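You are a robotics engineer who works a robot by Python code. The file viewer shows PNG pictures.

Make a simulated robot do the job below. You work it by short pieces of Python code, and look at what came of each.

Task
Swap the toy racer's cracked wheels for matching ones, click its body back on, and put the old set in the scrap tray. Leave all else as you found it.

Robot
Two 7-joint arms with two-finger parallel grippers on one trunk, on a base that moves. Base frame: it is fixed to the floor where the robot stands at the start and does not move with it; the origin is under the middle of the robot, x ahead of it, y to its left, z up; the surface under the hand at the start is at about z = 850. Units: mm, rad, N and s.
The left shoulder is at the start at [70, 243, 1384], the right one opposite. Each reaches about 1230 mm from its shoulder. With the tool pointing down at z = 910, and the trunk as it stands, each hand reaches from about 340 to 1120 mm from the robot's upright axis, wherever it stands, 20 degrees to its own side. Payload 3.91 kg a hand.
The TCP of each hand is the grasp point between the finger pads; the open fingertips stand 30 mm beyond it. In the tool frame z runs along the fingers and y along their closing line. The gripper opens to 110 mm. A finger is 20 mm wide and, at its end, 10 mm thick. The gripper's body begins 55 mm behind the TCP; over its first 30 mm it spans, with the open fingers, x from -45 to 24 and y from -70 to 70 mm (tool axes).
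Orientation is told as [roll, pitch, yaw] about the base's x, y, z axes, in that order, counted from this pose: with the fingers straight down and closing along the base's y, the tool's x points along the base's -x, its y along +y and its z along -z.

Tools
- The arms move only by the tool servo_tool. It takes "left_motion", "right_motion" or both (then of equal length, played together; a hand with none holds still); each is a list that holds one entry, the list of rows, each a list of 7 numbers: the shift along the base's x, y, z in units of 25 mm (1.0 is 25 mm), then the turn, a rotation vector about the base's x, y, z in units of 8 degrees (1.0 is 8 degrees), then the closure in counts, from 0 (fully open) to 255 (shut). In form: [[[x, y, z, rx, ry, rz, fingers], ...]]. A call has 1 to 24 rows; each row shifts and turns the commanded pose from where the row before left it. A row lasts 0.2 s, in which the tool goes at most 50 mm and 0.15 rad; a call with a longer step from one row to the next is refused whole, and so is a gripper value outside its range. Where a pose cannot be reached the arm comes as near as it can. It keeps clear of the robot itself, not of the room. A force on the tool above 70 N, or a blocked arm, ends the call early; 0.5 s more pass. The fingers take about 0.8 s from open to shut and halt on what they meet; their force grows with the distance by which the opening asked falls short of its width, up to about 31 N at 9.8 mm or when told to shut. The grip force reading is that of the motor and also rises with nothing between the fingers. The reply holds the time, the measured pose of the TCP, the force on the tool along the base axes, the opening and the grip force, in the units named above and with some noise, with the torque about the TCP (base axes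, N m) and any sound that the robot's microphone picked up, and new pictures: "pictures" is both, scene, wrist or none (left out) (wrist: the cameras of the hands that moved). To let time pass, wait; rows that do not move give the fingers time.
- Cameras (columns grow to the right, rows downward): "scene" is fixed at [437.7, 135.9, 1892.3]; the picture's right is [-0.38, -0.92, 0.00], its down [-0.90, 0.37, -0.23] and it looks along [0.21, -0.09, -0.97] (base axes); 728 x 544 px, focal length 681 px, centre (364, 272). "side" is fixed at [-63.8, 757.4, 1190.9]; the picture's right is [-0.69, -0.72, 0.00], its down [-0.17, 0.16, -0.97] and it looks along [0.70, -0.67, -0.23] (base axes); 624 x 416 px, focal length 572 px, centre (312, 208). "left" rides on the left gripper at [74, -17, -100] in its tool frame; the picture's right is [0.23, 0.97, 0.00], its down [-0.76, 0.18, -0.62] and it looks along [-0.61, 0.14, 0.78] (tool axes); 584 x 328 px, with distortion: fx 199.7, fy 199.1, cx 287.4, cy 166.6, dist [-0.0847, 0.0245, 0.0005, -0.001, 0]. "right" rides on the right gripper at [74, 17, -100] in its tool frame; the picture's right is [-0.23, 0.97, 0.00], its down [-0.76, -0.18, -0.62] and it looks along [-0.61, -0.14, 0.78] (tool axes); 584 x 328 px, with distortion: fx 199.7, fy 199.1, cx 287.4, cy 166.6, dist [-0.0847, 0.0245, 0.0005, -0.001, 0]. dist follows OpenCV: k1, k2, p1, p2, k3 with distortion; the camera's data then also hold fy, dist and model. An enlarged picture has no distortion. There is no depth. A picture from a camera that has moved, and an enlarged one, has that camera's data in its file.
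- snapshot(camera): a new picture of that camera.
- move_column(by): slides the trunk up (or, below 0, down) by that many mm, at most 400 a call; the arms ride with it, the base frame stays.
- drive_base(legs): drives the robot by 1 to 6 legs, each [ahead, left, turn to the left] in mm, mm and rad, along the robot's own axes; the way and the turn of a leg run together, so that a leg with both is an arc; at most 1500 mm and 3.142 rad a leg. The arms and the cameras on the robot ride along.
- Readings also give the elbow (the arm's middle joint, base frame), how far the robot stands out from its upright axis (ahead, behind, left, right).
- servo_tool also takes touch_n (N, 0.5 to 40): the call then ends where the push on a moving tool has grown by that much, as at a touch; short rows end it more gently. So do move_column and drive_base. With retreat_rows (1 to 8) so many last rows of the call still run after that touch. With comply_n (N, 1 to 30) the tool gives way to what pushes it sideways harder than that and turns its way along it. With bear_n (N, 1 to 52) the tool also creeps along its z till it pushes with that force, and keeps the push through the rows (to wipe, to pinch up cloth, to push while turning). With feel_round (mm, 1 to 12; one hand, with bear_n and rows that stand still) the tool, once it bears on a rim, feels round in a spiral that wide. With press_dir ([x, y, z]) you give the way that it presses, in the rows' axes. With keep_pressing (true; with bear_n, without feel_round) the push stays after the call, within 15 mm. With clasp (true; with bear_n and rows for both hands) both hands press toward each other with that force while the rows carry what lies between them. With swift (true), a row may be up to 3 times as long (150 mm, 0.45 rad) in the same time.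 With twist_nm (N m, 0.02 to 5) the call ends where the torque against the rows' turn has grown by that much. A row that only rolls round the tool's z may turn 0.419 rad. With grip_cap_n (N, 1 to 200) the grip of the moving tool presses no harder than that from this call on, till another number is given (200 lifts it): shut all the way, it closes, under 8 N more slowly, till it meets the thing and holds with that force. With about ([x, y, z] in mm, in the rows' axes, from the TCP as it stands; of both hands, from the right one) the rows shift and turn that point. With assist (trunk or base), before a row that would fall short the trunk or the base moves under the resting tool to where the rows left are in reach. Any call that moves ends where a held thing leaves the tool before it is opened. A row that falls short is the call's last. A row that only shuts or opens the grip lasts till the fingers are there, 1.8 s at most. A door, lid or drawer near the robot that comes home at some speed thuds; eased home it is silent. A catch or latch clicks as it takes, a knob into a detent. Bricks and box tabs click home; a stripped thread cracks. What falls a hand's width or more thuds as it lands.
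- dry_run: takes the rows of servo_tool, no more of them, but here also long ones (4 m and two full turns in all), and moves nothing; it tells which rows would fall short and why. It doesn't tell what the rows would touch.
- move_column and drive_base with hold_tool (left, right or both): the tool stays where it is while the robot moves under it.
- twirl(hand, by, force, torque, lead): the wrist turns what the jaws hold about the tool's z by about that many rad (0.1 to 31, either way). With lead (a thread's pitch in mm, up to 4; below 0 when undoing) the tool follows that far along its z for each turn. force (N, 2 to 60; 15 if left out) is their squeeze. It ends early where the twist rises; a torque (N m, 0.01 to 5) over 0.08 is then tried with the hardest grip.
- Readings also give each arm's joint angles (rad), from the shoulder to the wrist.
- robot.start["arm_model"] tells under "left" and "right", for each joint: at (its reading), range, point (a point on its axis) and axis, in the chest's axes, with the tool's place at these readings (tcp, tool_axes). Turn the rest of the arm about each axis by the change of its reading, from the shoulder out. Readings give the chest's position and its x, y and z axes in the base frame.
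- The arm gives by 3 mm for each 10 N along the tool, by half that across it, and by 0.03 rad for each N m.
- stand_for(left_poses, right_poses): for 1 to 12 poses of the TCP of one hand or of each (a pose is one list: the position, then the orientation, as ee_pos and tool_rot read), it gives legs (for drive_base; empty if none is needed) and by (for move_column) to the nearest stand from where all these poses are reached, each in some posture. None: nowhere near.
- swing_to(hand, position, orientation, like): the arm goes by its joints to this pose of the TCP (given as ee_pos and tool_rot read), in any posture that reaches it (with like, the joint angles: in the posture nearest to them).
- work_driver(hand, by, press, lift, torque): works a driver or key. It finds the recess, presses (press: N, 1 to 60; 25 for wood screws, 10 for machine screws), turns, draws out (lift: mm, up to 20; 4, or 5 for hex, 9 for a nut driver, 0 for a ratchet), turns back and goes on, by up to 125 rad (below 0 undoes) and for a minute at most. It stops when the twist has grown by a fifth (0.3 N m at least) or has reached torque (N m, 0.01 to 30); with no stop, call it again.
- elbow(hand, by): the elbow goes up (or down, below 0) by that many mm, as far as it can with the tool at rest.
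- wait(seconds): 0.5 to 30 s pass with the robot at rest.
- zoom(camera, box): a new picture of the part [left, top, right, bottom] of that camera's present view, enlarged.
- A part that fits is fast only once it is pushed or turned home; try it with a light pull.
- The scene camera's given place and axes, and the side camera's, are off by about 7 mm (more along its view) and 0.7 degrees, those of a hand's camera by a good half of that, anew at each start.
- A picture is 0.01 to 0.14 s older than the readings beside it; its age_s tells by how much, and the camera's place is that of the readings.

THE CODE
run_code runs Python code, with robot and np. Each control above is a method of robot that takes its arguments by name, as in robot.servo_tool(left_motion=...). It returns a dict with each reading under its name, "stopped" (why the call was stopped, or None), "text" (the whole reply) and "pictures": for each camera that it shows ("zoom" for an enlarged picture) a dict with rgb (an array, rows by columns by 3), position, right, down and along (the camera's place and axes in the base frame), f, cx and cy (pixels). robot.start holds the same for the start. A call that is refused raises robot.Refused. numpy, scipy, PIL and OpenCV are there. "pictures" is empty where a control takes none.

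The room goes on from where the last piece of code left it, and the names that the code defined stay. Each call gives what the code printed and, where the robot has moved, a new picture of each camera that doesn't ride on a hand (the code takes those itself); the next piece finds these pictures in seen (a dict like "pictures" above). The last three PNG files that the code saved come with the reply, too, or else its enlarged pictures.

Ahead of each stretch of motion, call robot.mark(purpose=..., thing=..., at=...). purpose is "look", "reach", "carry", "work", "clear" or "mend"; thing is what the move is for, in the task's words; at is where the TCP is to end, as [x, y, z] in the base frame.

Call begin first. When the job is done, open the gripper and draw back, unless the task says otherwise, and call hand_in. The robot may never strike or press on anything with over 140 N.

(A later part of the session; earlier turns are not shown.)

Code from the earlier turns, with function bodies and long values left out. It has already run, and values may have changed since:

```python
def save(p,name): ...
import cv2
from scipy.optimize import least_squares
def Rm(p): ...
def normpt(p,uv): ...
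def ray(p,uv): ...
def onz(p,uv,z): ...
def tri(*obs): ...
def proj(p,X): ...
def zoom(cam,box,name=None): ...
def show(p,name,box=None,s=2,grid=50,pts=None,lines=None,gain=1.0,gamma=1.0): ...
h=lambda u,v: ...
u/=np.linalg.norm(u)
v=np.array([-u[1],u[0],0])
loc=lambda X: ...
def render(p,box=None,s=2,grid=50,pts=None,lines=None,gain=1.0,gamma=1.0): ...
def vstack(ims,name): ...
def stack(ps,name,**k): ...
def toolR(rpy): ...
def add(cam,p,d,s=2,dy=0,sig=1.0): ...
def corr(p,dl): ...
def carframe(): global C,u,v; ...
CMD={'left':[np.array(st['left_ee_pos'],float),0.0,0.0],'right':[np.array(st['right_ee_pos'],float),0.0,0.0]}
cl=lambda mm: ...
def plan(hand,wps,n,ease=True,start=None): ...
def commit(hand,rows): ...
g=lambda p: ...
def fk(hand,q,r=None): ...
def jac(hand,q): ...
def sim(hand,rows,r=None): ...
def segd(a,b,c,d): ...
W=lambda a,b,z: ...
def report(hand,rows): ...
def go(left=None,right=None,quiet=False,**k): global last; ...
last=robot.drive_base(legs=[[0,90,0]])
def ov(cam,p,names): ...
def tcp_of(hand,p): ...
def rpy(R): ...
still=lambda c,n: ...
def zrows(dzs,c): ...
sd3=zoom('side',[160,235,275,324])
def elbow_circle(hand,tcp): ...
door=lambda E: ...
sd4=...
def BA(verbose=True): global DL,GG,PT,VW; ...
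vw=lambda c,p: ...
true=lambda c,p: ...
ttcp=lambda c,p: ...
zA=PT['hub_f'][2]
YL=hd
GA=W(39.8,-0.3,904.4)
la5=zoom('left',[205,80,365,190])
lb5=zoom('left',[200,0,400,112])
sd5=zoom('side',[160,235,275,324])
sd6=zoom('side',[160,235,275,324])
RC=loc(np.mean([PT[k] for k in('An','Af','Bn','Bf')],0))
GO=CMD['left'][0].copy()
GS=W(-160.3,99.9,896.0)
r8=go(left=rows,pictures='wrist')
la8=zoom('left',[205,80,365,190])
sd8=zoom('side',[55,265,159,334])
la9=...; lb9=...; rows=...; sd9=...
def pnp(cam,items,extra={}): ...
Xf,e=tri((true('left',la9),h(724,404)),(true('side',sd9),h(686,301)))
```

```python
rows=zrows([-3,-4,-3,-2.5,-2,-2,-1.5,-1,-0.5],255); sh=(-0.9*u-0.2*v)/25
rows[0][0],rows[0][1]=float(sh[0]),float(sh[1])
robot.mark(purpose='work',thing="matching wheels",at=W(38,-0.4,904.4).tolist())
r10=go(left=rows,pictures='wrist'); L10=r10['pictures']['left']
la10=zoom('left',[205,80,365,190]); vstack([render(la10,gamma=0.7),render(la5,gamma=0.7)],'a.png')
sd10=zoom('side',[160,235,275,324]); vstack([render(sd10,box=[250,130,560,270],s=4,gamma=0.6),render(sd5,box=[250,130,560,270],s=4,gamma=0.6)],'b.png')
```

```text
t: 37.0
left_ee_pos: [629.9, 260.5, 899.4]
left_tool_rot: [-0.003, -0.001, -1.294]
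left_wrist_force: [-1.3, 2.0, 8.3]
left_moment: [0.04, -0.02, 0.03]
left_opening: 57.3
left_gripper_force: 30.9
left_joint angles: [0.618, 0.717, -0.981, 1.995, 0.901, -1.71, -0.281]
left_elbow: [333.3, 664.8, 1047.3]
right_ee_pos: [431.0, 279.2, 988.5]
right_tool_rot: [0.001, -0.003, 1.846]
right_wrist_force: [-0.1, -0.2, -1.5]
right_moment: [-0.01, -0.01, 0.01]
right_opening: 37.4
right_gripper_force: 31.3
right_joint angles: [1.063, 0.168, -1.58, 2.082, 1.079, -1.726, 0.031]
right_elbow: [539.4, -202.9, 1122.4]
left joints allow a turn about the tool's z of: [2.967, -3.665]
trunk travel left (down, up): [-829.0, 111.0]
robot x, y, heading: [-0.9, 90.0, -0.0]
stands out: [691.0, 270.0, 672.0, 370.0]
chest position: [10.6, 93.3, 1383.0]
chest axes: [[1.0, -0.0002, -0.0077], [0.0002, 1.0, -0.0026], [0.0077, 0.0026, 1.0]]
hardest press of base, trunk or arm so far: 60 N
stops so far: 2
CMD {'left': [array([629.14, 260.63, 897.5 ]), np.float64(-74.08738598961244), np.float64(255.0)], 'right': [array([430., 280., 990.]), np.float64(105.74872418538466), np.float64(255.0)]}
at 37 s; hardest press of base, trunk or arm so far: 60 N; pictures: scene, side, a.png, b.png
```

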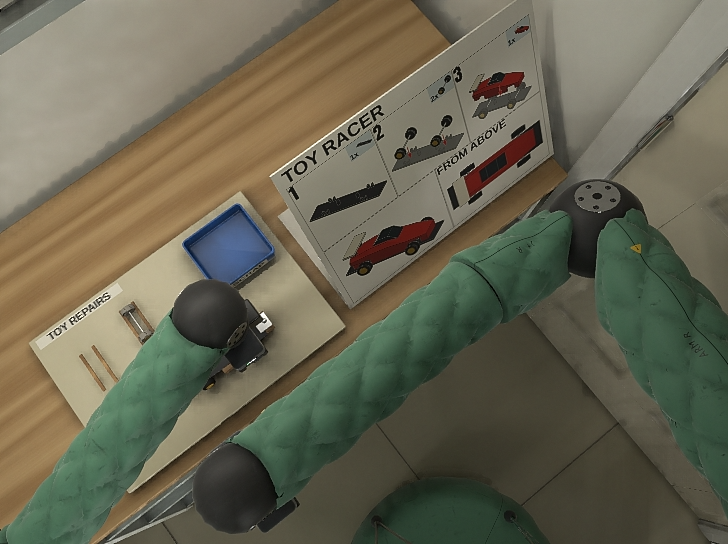

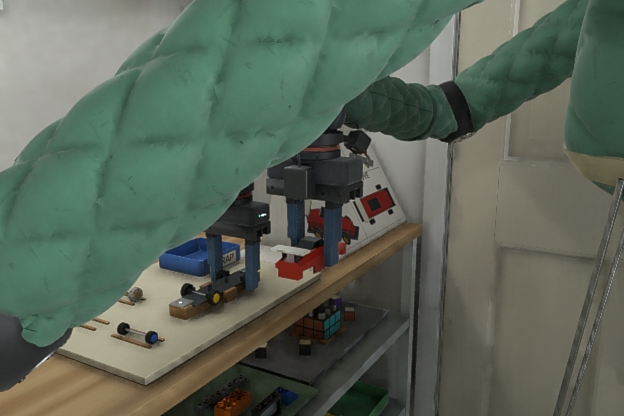

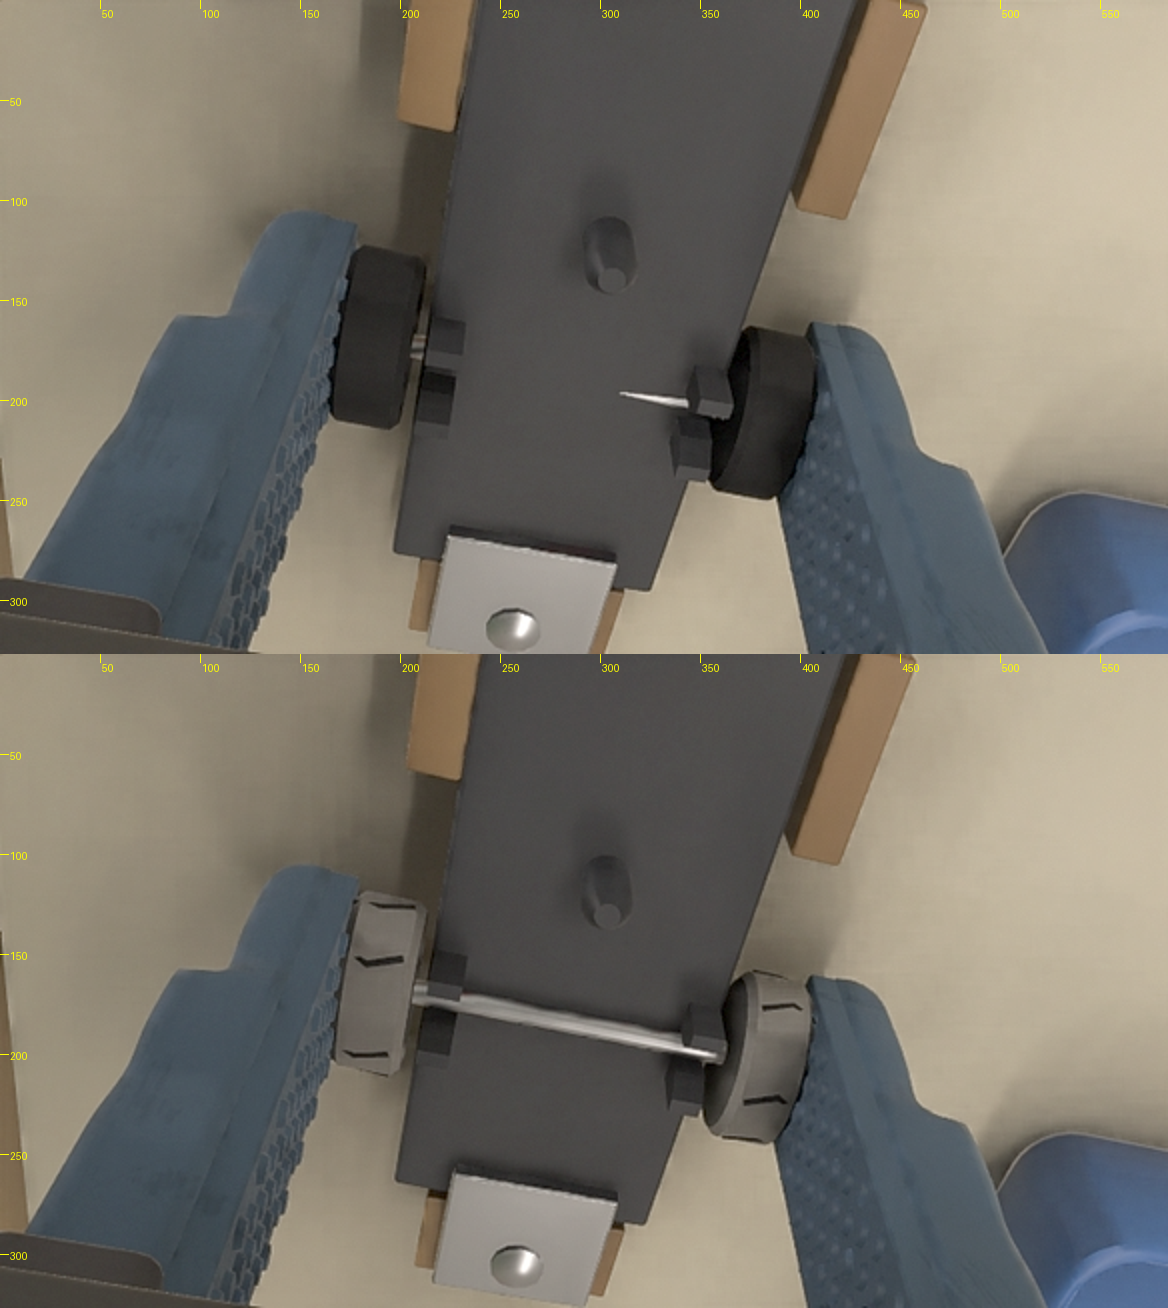

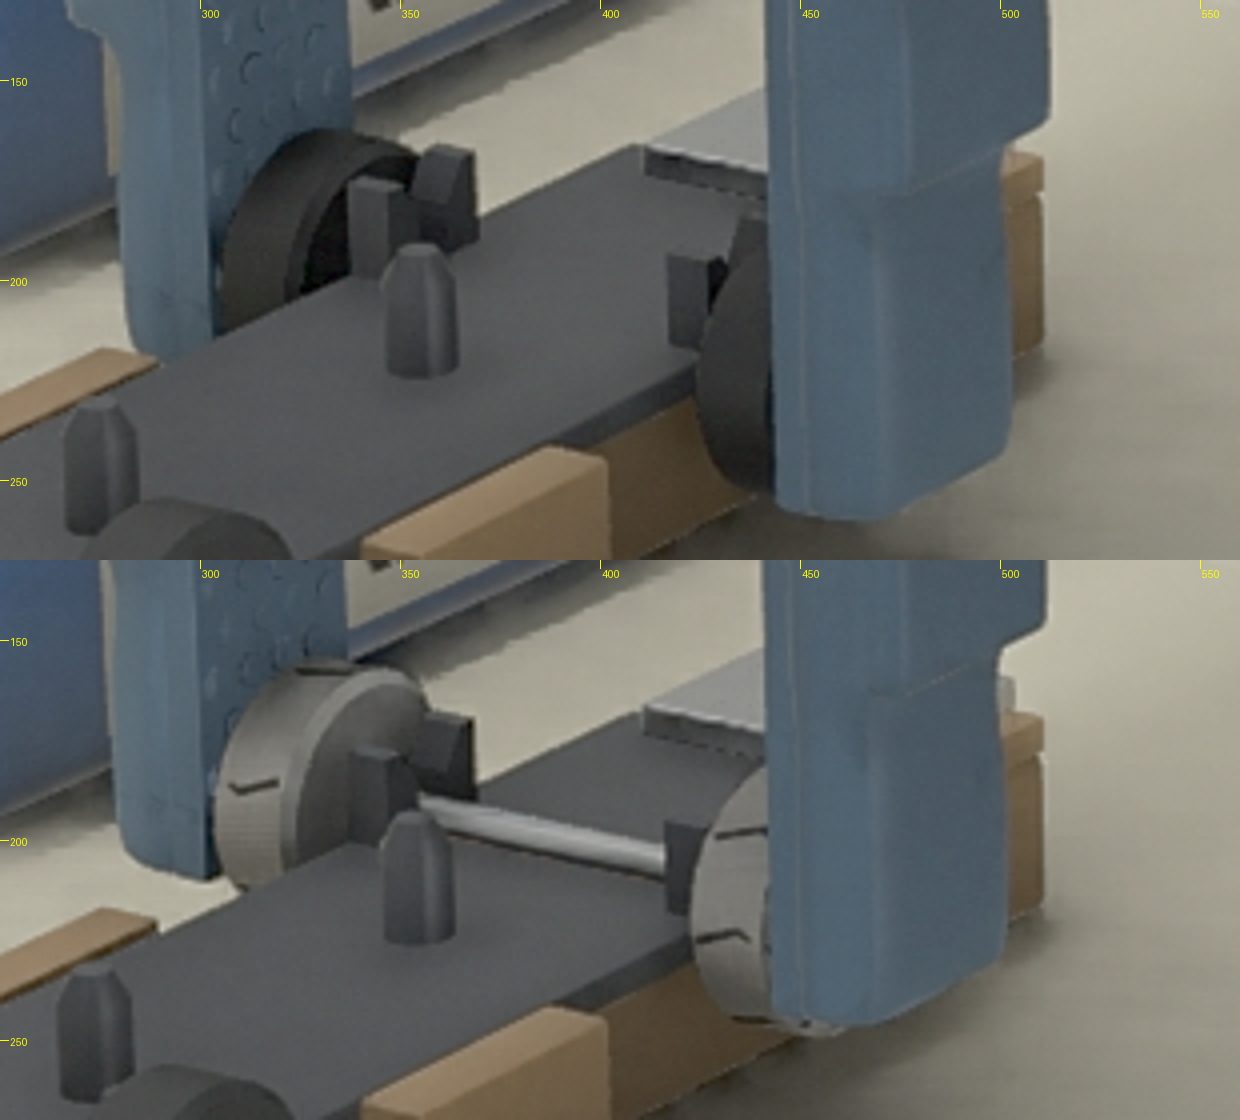

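```python
robot.mark(purpose='work',thing="matching wheels (light pull to check)",at=W(38,-0.4,906).tolist())
r11=go(left=zrows([2,2.5,2,1,0.6],255)+still(255,3),pictures='wrist')
la11=zoom('left',[205,80,365,190]); vstack([render(la11,gamma=0.7),render(la5,gamma=0.7)],'a.png')
sd11=zoom('side',[160,235,275,324]); vstack([render(sd11,box=[250,130,560,270],s=4,gamma=0.6),render(sd5,box=[250,130,560,270],s=4,gamma=0.6)],'b.png')
```

```text
t: 39.1
left_ee_pos: [627.5, 259.9, 905.0]
left_tool_rot: [-0.003, 0.0, -1.295]
left_wrist_force: [0.3, 0.8, -0.1]
left_mean force: [-0.18, -0.05, -0.33]
left_moment: [0.0, -0.03, 0.01]
left_opening: 57.3
left_gripper_force: 31.0
left_joint angles: [0.62, 0.721, -0.976, 2.007, 0.906, -1.719, -0.276]
left_elbow: [332.0, 666.7, 1050.8]
right_ee_pos: [431.1, 279.2, 988.8]
right_tool_rot: [0.001, -0.003, 1.846]
right_wrist_force: [0.1, -0.1, -0.4]
right_mean force: [-0.21, 0.19, -0.37]
right_moment: [-0.02, 0.01, 0.0]
right_opening: 37.4
right_gripper_force: 30.5
right_joint angles: [1.063, 0.168, -1.58, 2.084, 1.079, -1.728, 0.033]
right_elbow: [539.4, -202.9, 1122.4]
left joints allow a turn about the tool's z of: [2.967, -3.491]
trunk travel left (down, up): [-829.0, 111.0]
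robot x, y, heading: [-0.9, 90.0, -0.0]
stands out: [689.0, 270.0, 674.0, 369.0]
chest position: [10.7, 95.0, 1383.9]
chest axes: [[1.0, -0.0002, -0.0085], [0.0002, 1.0, -0.0027], [0.0085, 0.0027, 1.0]]
hardest press of base, trunk or arm so far: 60 N
stops so far: 2
CMD {'left': [array([629.14, 260.63, 905.6 ]), np.float64(-74.08738598961244), np.float64(255.0)], 'right': [array([430., 280., 990.]), np.float64(105.74872418538466), np.float64(255.0)]}
at 39 s; hardest press of base, trunk or arm so far: 60 N; pictures: scene, side, a.png, b.png
```

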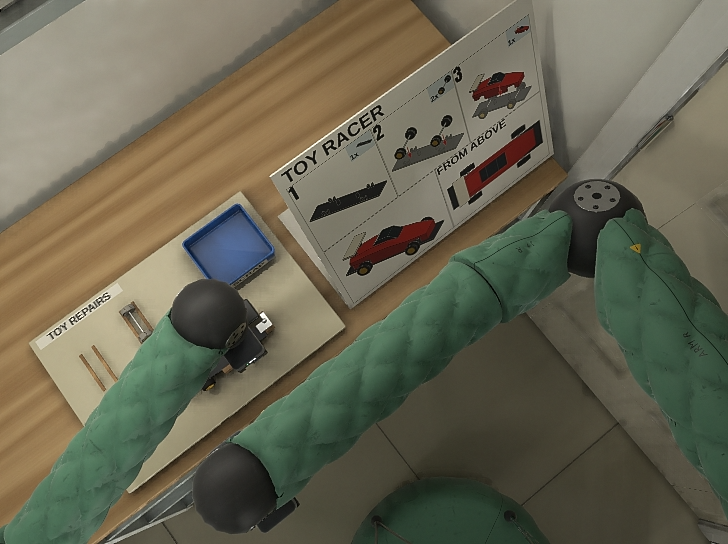

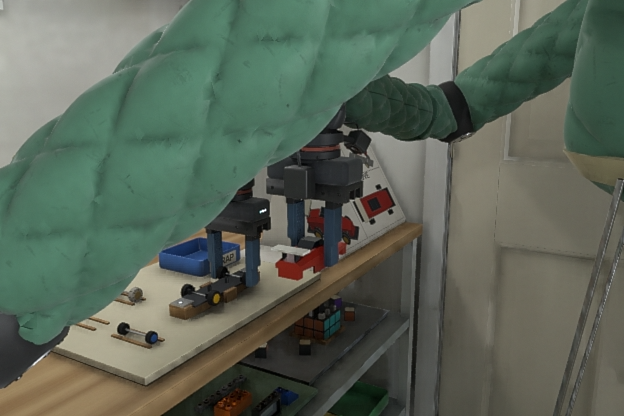

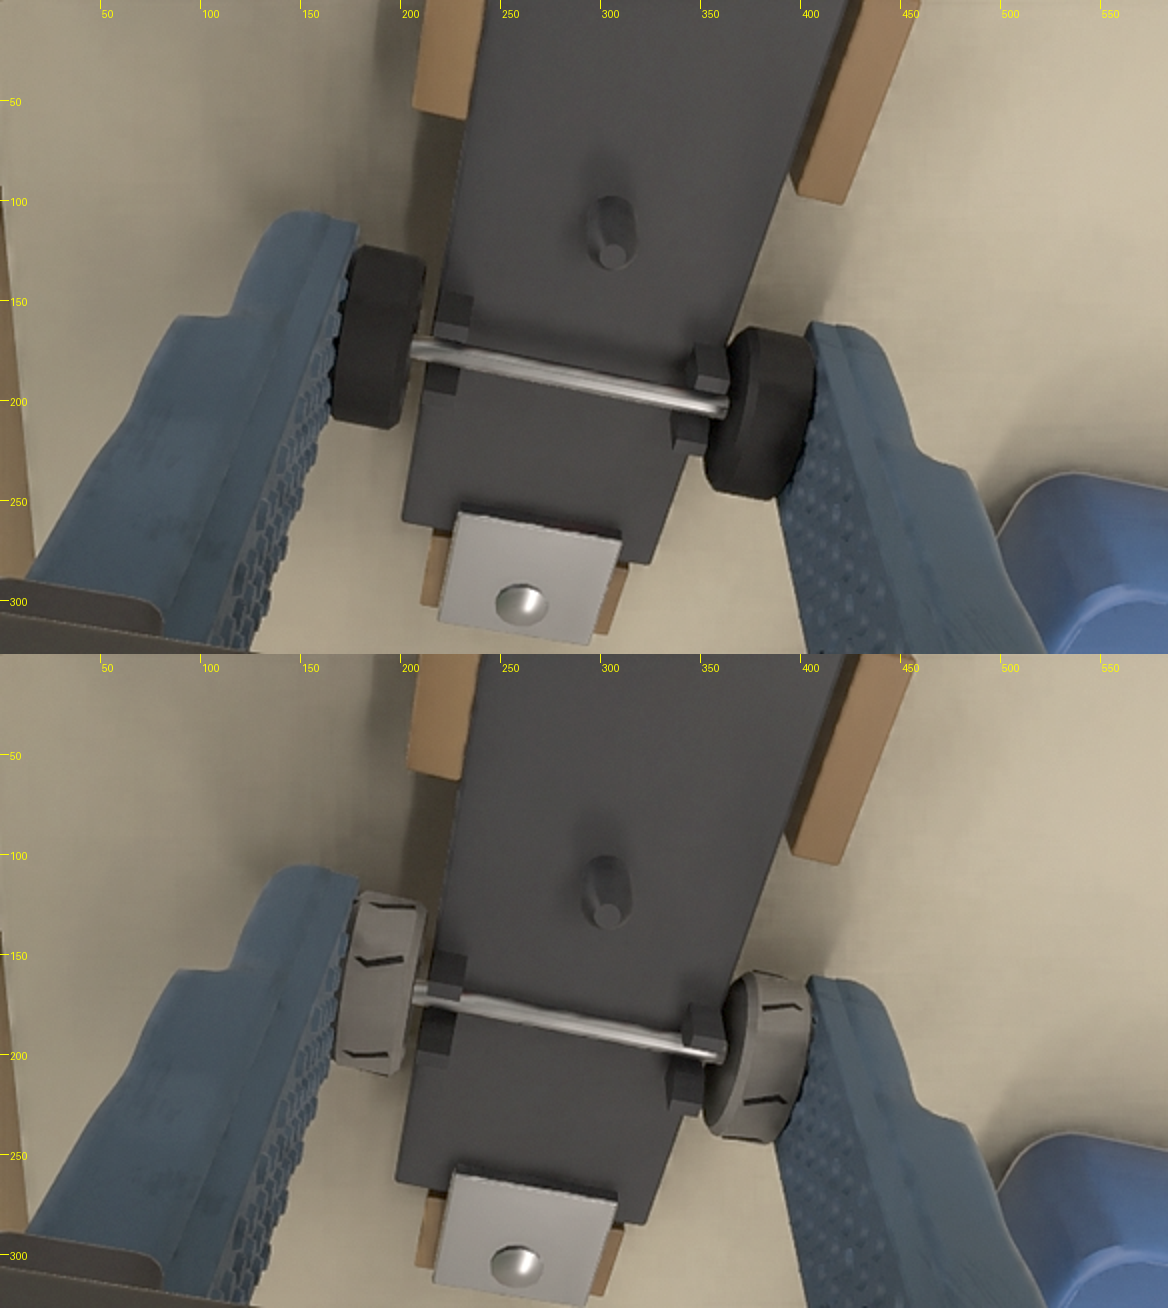

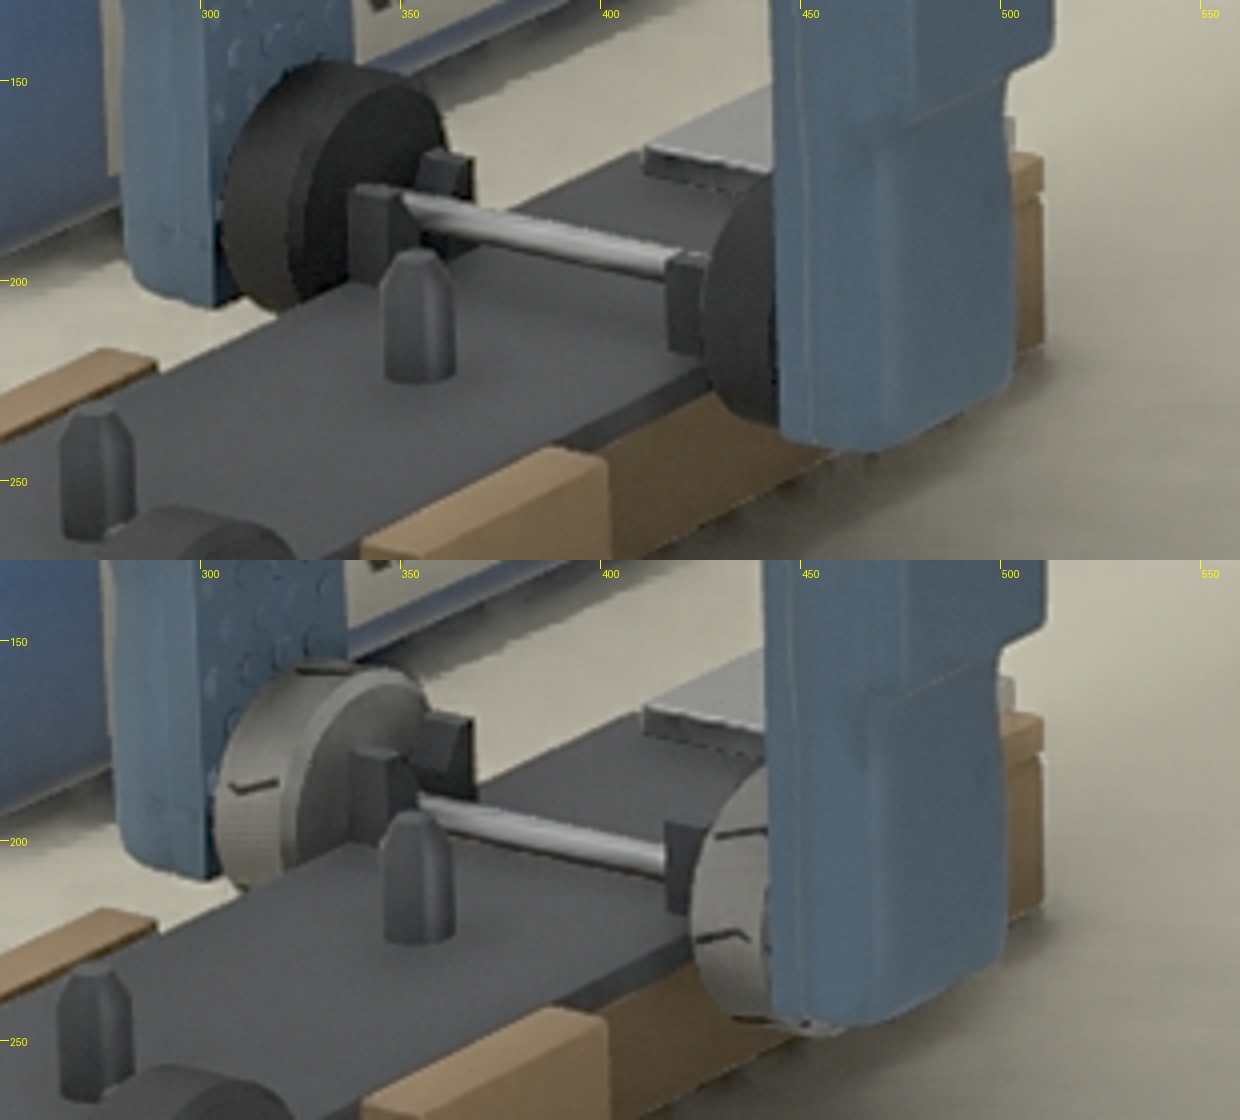

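```python
def shift(a,b,box):
    A=cv2.GaussianBlur(g(a),(0,0),0.8)[box[1]:box[3],box[0]:box[2]].copy(); B=cv2.GaussianBlur(g(b),(0,0),0.8)
    M=np.array([[1,0,box[0]],[0,1,box[1]]],np.float32)
    try: c,M=cv2.findTransformECC(A,B,M,cv2.MOTION_TRANSLATION,(3,200,1e-6),None,1)
    except Exception as e: return None
    return (M[:,2]-box[:2]).round(2),round(c,3)
B={'rear wheel far':[135,222,170,280],'rear hub':[285,268,328,325],'rear axle':[196,260,250,290],'rear post':[258,228,290,254],'rear clip':[192,238,213,258],'front post':[340,203,370,230],'chassis rear corner':[196,318,235,342],'front axle':[366,186,410,212],'jig':[100,300,170,380]}
for nm,s_ in (('sd3',sd3),('sd5',sd5),('sd6',sd6),('sd9',sd9),('sd10',sd10),('sd11',sd11)):
    print(nm); 
    for k,b in B.items(): print('   ',k,shift(sd4,s_,b))
k1=zoom('left',[315,5,385,60]); k2=zoom('left',[240,0,310,50])
vstack([render(k1,gamma=0.55),render(k2,gamma=0.55)],'a.png')
vstack([render(s_,box=[280,140,500,260],s=4,gamma=0.6) for s_ in (sd4,sd5,sd6)],'b.png')
k3=zoom('scene',[385,105,475,175]); show(k3,'c.png',gamma=0.7)
```

```text
sd3
    rear wheel far (array([-0.01,  0.02]), 1.0)
    rear hub (array([-0.05, -0.16]), 0.995)
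    rear axle (array([-0.49, -0.04]), 0.984)
    rear post (array([ 0.03, -0.08]), 0.969)
    rear clip (array([-0.03, -0.  ]), 1.0)
    front post (array([-0.03, -0.18]), 0.823)
    chassis rear corner (array([ 0.14, -0.34]), 0.905)
    front axle (array([-2.01, -0.48]), 0.972)
    jig (array([-0.69,  0.14]), 0.986)
sd5
    rear wheel far (array([-0.16,  0.55]), 1.0)
    rear hub (array([-0.43,  0.64]), 0.996)
    rear axle (array([-0.33,  0.7 ]), 0.995)
    rear post (array([-0.08,  0.3 ]), 0.981)
    rear clip (array([-0.2 ,  0.51]), 0.999)
    front post (array([0.25, 0.83]), 0.984)
    chassis rear corner (array([-0.51,  0.86]), 0.98)
    front axle (array([0.39, 0.63]), 0.994)
    jig (array([ 0.25, -0.06]), 0.998)
sd6
    rear wheel far (array([-0.62,  0.66]), 1.0)
    rear hub (array([-0.69,  0.58]), 0.997)
    rear axle (array([-0.87,  0.64]), 0.996)
    rear post (array([-0.56,  0.52]), 0.984)
    rear clip (array([-0.59,  0.55]), 0.998)
    front post (array([-0.54,  0.66]), 0.972)
    chassis rear corner (array([-0.55,  0.76]), 0.985)
    front axle None
    jig (array([-0.01,  0.03]), 1.0)
sd9
    rear wheel far (array([-0.59,  0.65]), 0.999)
    rear hub (array([-0.67,  0.56]), 0.997)
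    rear axle (array([-0.86,  0.66]), 0.995)
    rear post (array([-0.46,  0.52]), 0.978)
    rear clip (array([-0.62,  0.56]), 0.998)
    front post (array([-0.41,  0.75]), 0.98)
    chassis rear corner (array([-0.59,  0.83]), 0.981)
    front axle None
    jig (array([ 0.17, -0.03]), 0.999)
sd10
    rear wheel far (array([-0.6 , -0.62]), 0.999)
    rear hub (array([-1.74, -0.79]), 0.996)
    rear axle (array([ 0.97, -0.26]), 0.994)
    rear post (array([ 1.6 , -0.48]), 0.973)
    rear clip (array([ 1.1 , -0.46]), 0.985)
    front post (array([ 0.9 , -1.07]), 0.983)
    chassis rear corner (array([ 1.11, -0.34]), 0.965)
    front axle (array([-0.17, 15.31]), 0.338)
    jig (array([ 0.36, -0.07]), 0.996)
sd11
    rear wheel far (array([0.36, 1.  ]), 1.0)
    rear hub (array([0.27, 1.27]), 0.996)
    rear axle (array([-0.36,  0.87]), 0.992)
    rear post (array([0.42, 0.15]), 0.976)
    rear clip (array([0.3 , 0.43]), 0.999)
    front post (array([0.45, 0.77]), 0.973)
    chassis rear corner (array([0.04, 0.63]), 0.973)
    front axle None
    jig (array([0.3 , 0.02]), 0.997)
at 39 s; hardest press of base, trunk or arm so far: 60 N; pictures: a.png, b.png, c.png
```

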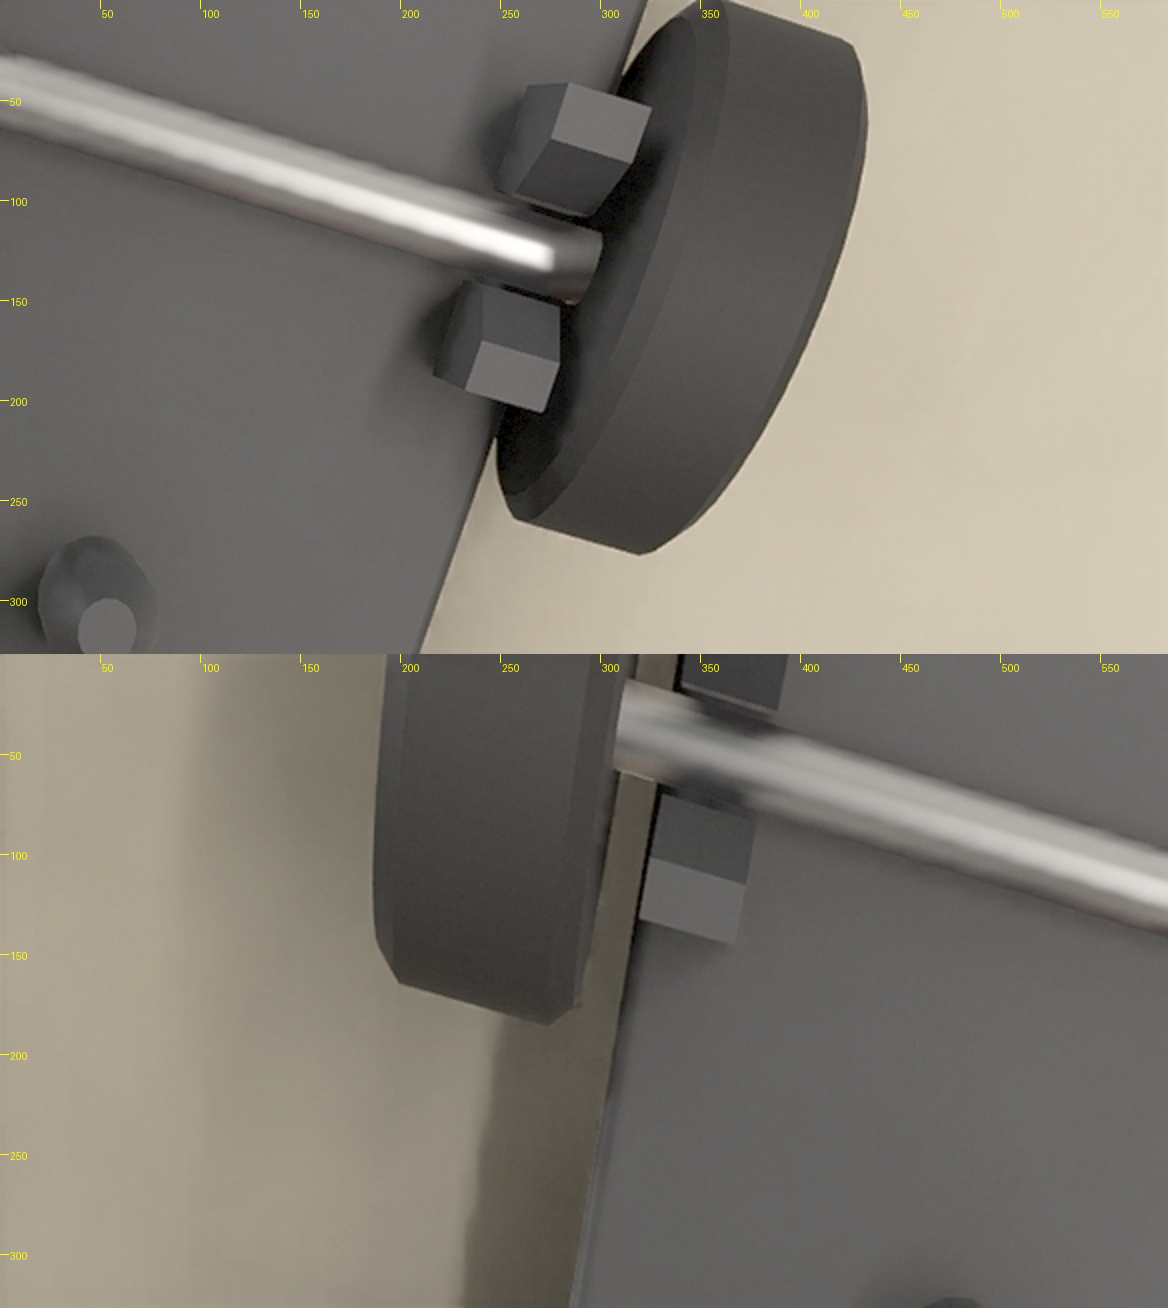

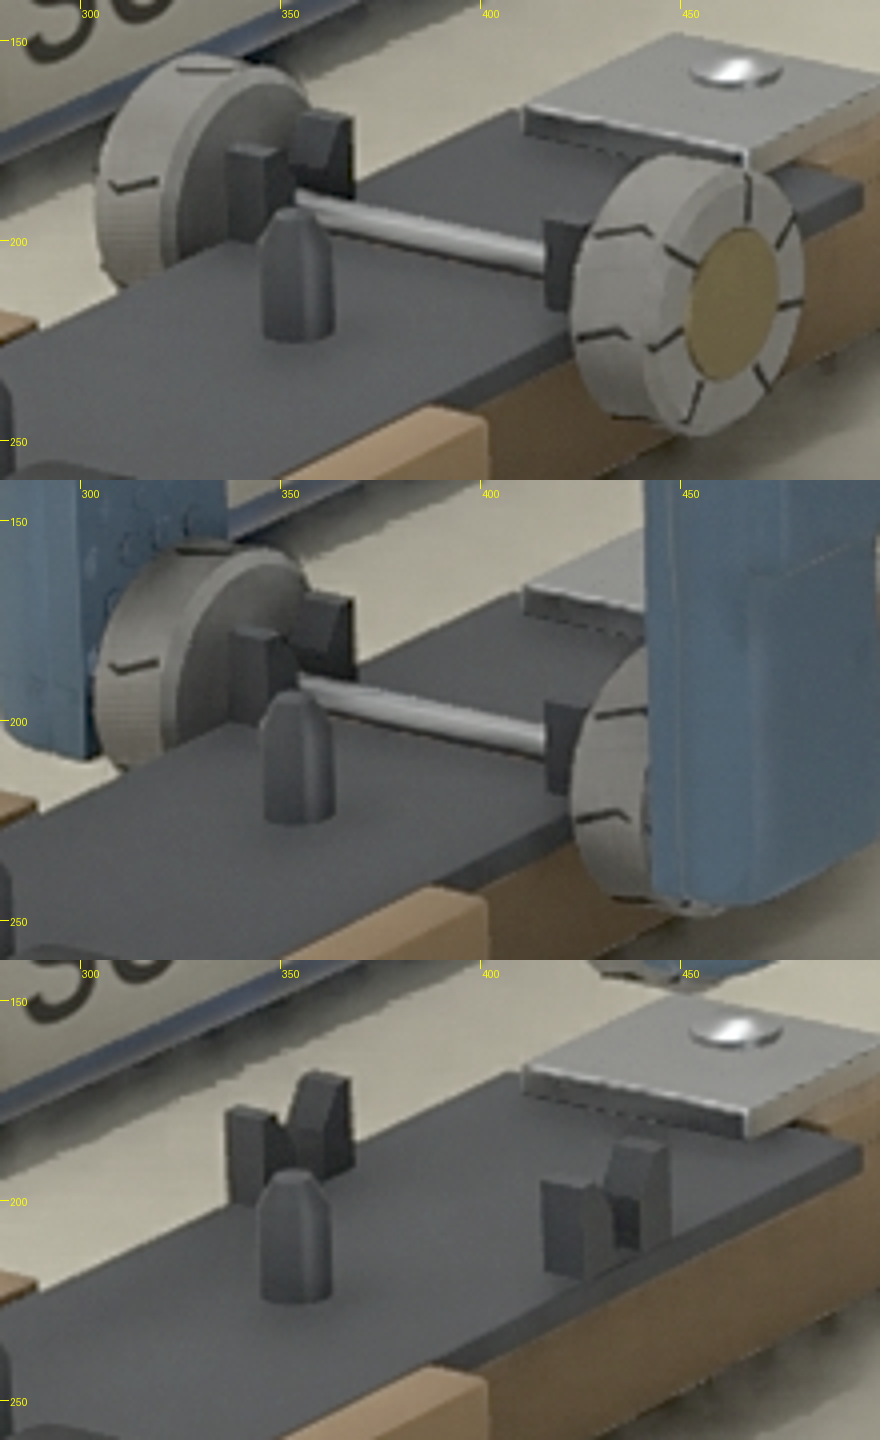

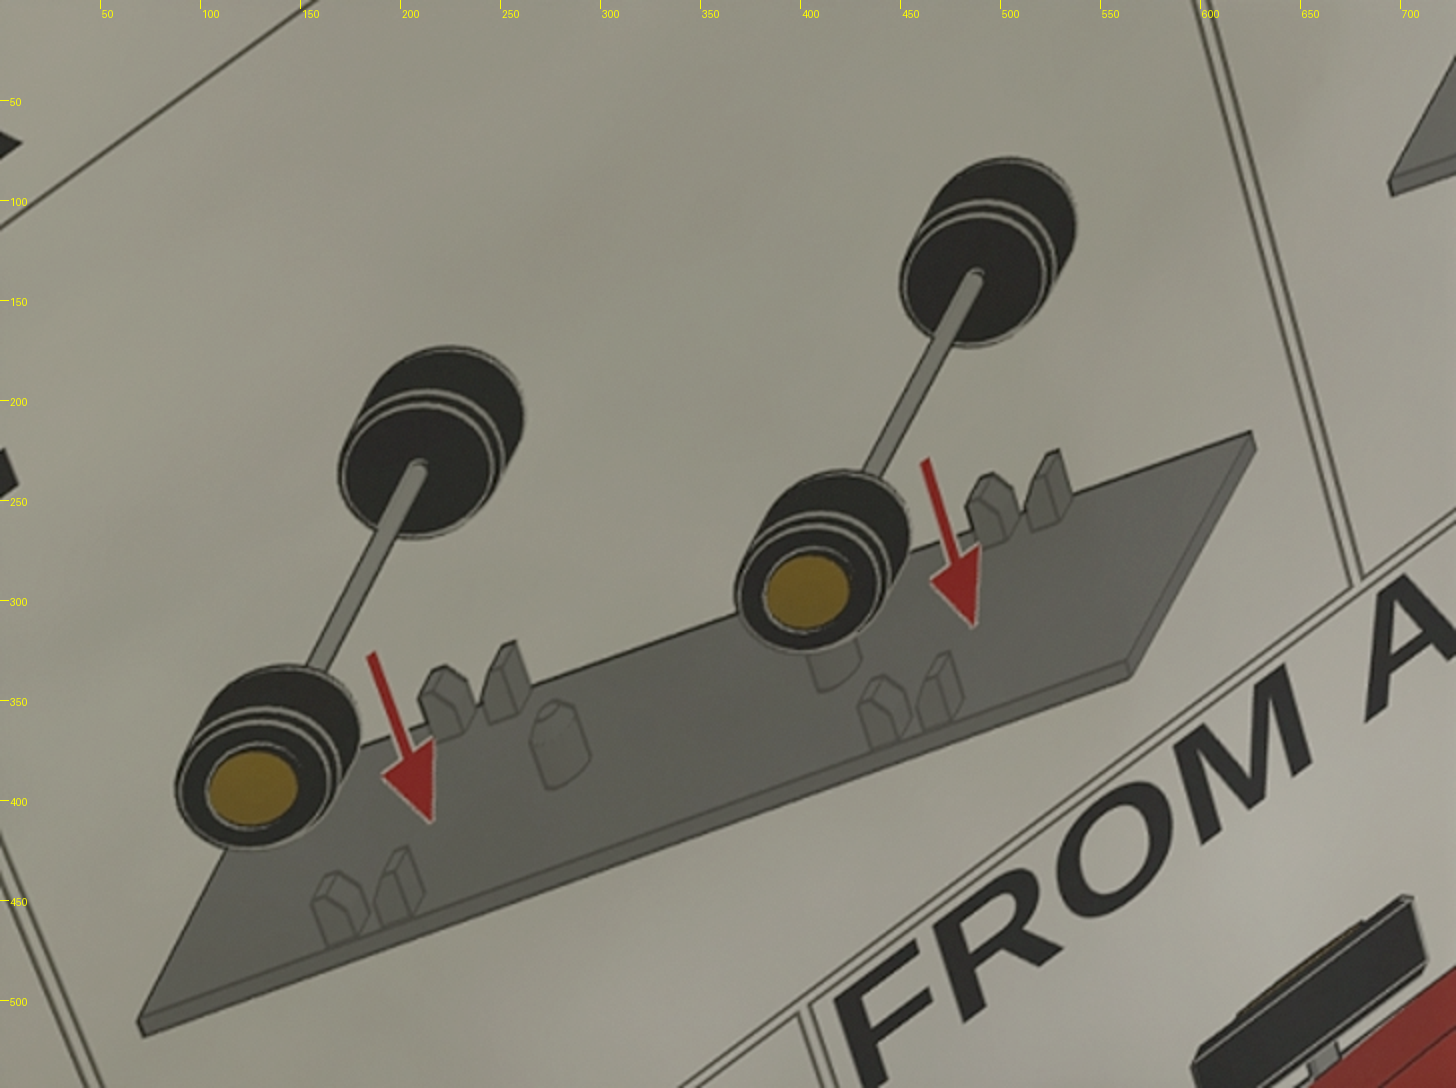

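```python
lb11=zoom('left',[200,0,400,112])
vstack([render(p_,box=[160,0,520,200],s=3,gamma=0.6) for p_ in (lb5,lb11)],'a.png')
for k,b in {'near wheel':[165,20,215,100],'near clip':[229,45,262,80],'far clip':[388,96,420,128],'far wheel':[455,15,505,165],'post':[280,150,325,198]}.items(): print(k,shift(lb5,lb11,b))
t11,Rt11=pnp('left',[(la11,{'fplate_nr':(459,513),'fplate_fr':(621,540),'fplate_nf':(438,620),'fplate_ff':(589,645),'fscrew':(521,605),'blk_tf2':(412,108),'fb_f':(843,204)},0)])
o,d=ray(true('left',la11),h(570,377)); o2,d2=ray(true('side',sd11),(250+420/4,130+206/4)); _,d3=ray(true('side',sd11),(250+660/4,130+261/4)); n=np.cross(d2,d3)
for q in [(412,347),(727,407)]:
    o,d=ray(true('left',la11),h(*q)); print('new axle',loc(o+d*((o2-o)@n)/(d@n)))
print('post',loc(onz(true('left',la11),h(613,257),889.2)))
```

```text
near wheel (array([ 1.74, -3.79]), 0.999)
near clip (array([ 2.7 , -1.31]), 0.989)
far clip (array([ 1.85, -1.88]), 0.994)
far wheel (array([ 0.95, -4.55]), 1.0)
post (array([ 2.4, -1.8]), 0.989)
pnp rms 0.57 tcp [ 38.99  -0.9  905.69] [ -0.23   0.02 -74.27]
new axle [ 40.1  -21.41 883.95]
new axle [ 39.24  19.29 884.8 ]
post [ 20.1   -0.45 889.2 ]
at 39 s; hardest press of base, trunk or arm so far: 60 N; pictures: a.png
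```

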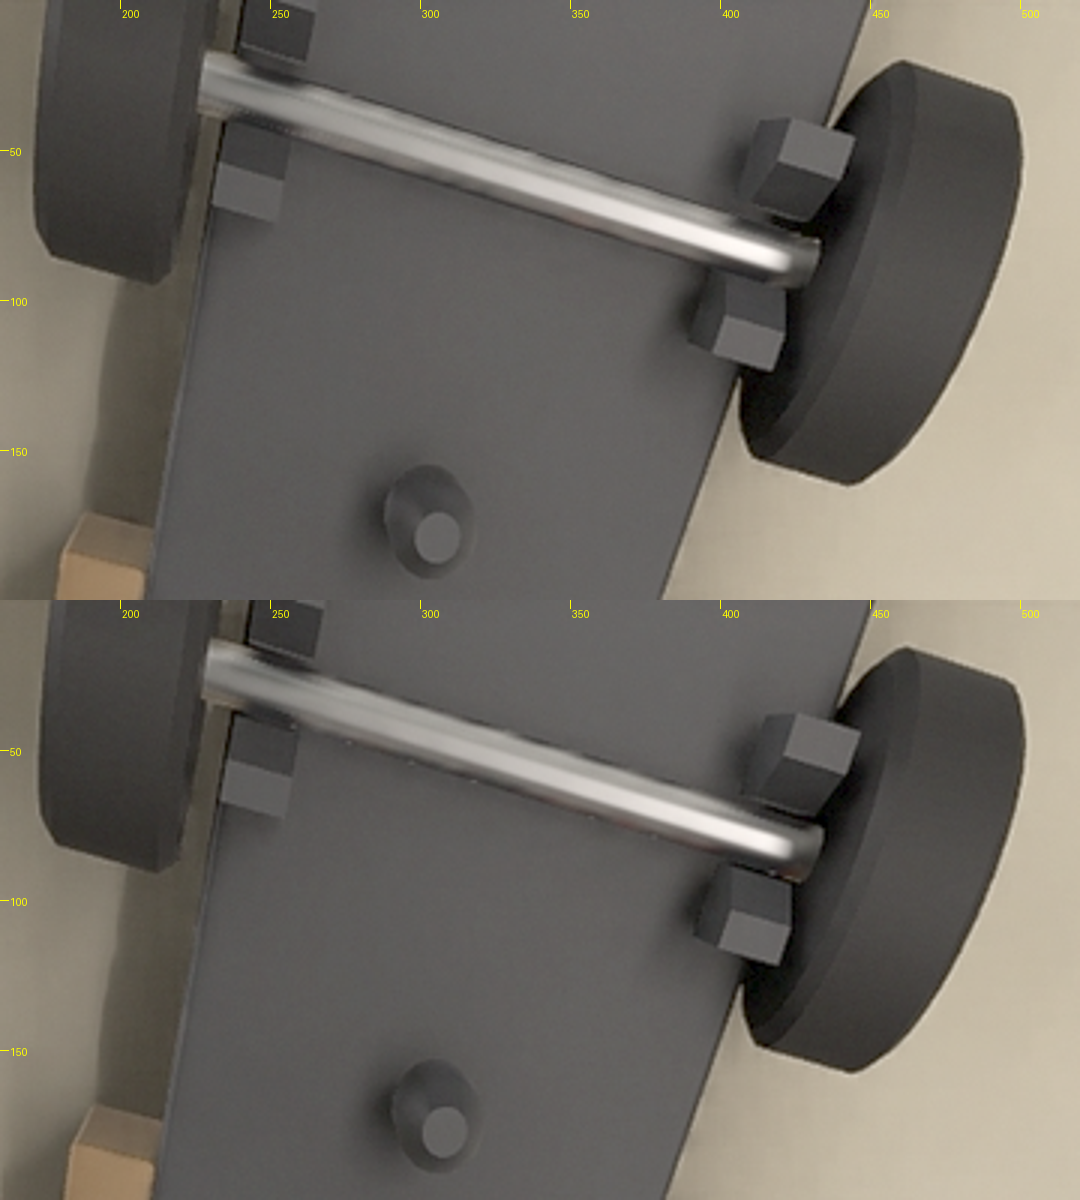

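```python
rows=zrows([-1.8,-1.4],255); sh=(0.5*v)/25; rows[0][0],rows[0][1]=float(sh[0]),float(sh[1])
robot.mark(purpose='carry',thing="matching wheels",at=W(39,-0.4,902.5).tolist())
go(left=rows,quiet=True); print(last['left_wrist_force'],last['stopped'])
robot.mark(purpose='clear',thing="matching wheels",at=W(-115,150,950).tolist())
r12=go(left=still(cl(75),1),pictures='wrist')
la12=zoom('left',[205,80,365,190]); vstack([render(la12,gamma=0.7),render(la5,gamma=0.7)],'a.png')
sd12=zoom('side',[160,235,275,324]); vstack([render(sd12,box=[250,130,560,270],s=4,gamma=0.6),render(sd5,box=[250,130,560,270],s=4,gamma=0.6)],'b.png')
print(shift(sd5,sd12,B['front axle']))
```

```text
[0.0, -0.1, 1.0] None
t: 40.8
left_ee_pos: [630.0, 261.7, 903.3]
left_tool_rot: [-0.005, -0.002, -1.295]
left_wrist_force: [0.0, 0.1, 0.6]
left_mean force: [0.3, -0.59, 0.31]
left_moment: [0.02, 0.02, -0.02]
left_opening: 75.4
left_gripper_force: 0.0
left_joint angles: [0.618, 0.721, -0.977, 2.002, 0.906, -1.714, -0.279]
left_elbow: [335.5, 666.6, 1047.8]
right_ee_pos: [431.1, 279.3, 988.7]
right_tool_rot: [0.001, -0.003, 1.846]
right_wrist_force: [0.1, 0.1, 0.0]
right_mean force: [0.1, 0.17, 0.1]
right_moment: [0.01, 0.0, -0.01]
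right_opening: 37.4
right_gripper_force: 30.7
right_joint angles: [1.063, 0.168, -1.58, 2.084, 1.079, -1.728, 0.033]
right_elbow: [539.4, -202.9, 1122.4]
left joints allow a turn about the tool's z of: [2.967, -3.665]
trunk travel left (down, up): [-829.0, 111.0]
robot x, y, heading: [-0.9, 90.0, -0.0]
stands out: [690.0, 270.0, 674.0, 369.0]
chest position: [10.7, 95.1, 1383.9]
chest axes: [[1.0, -0.0002, -0.0085], [0.0001, 1.0, -0.0027], [0.0085, 0.0027, 1.0]]
hardest press of base, trunk or arm so far: 60 N
stops so far: 2
CMD {'left': [array([629.62, 260.77, 902.4 ]), np.float64(-74.08738598961244), np.float64(81.13636363636365)], 'right': [array([430., 280., 990.]), np.float64(105.74872418538466), np.float64(255.0)]}
(array([0.16, 0.02]), 0.998)
at 41 s; hardest press of base, trunk or arm so far: 60 N; pictures: scene, side, a.png, b.png
```

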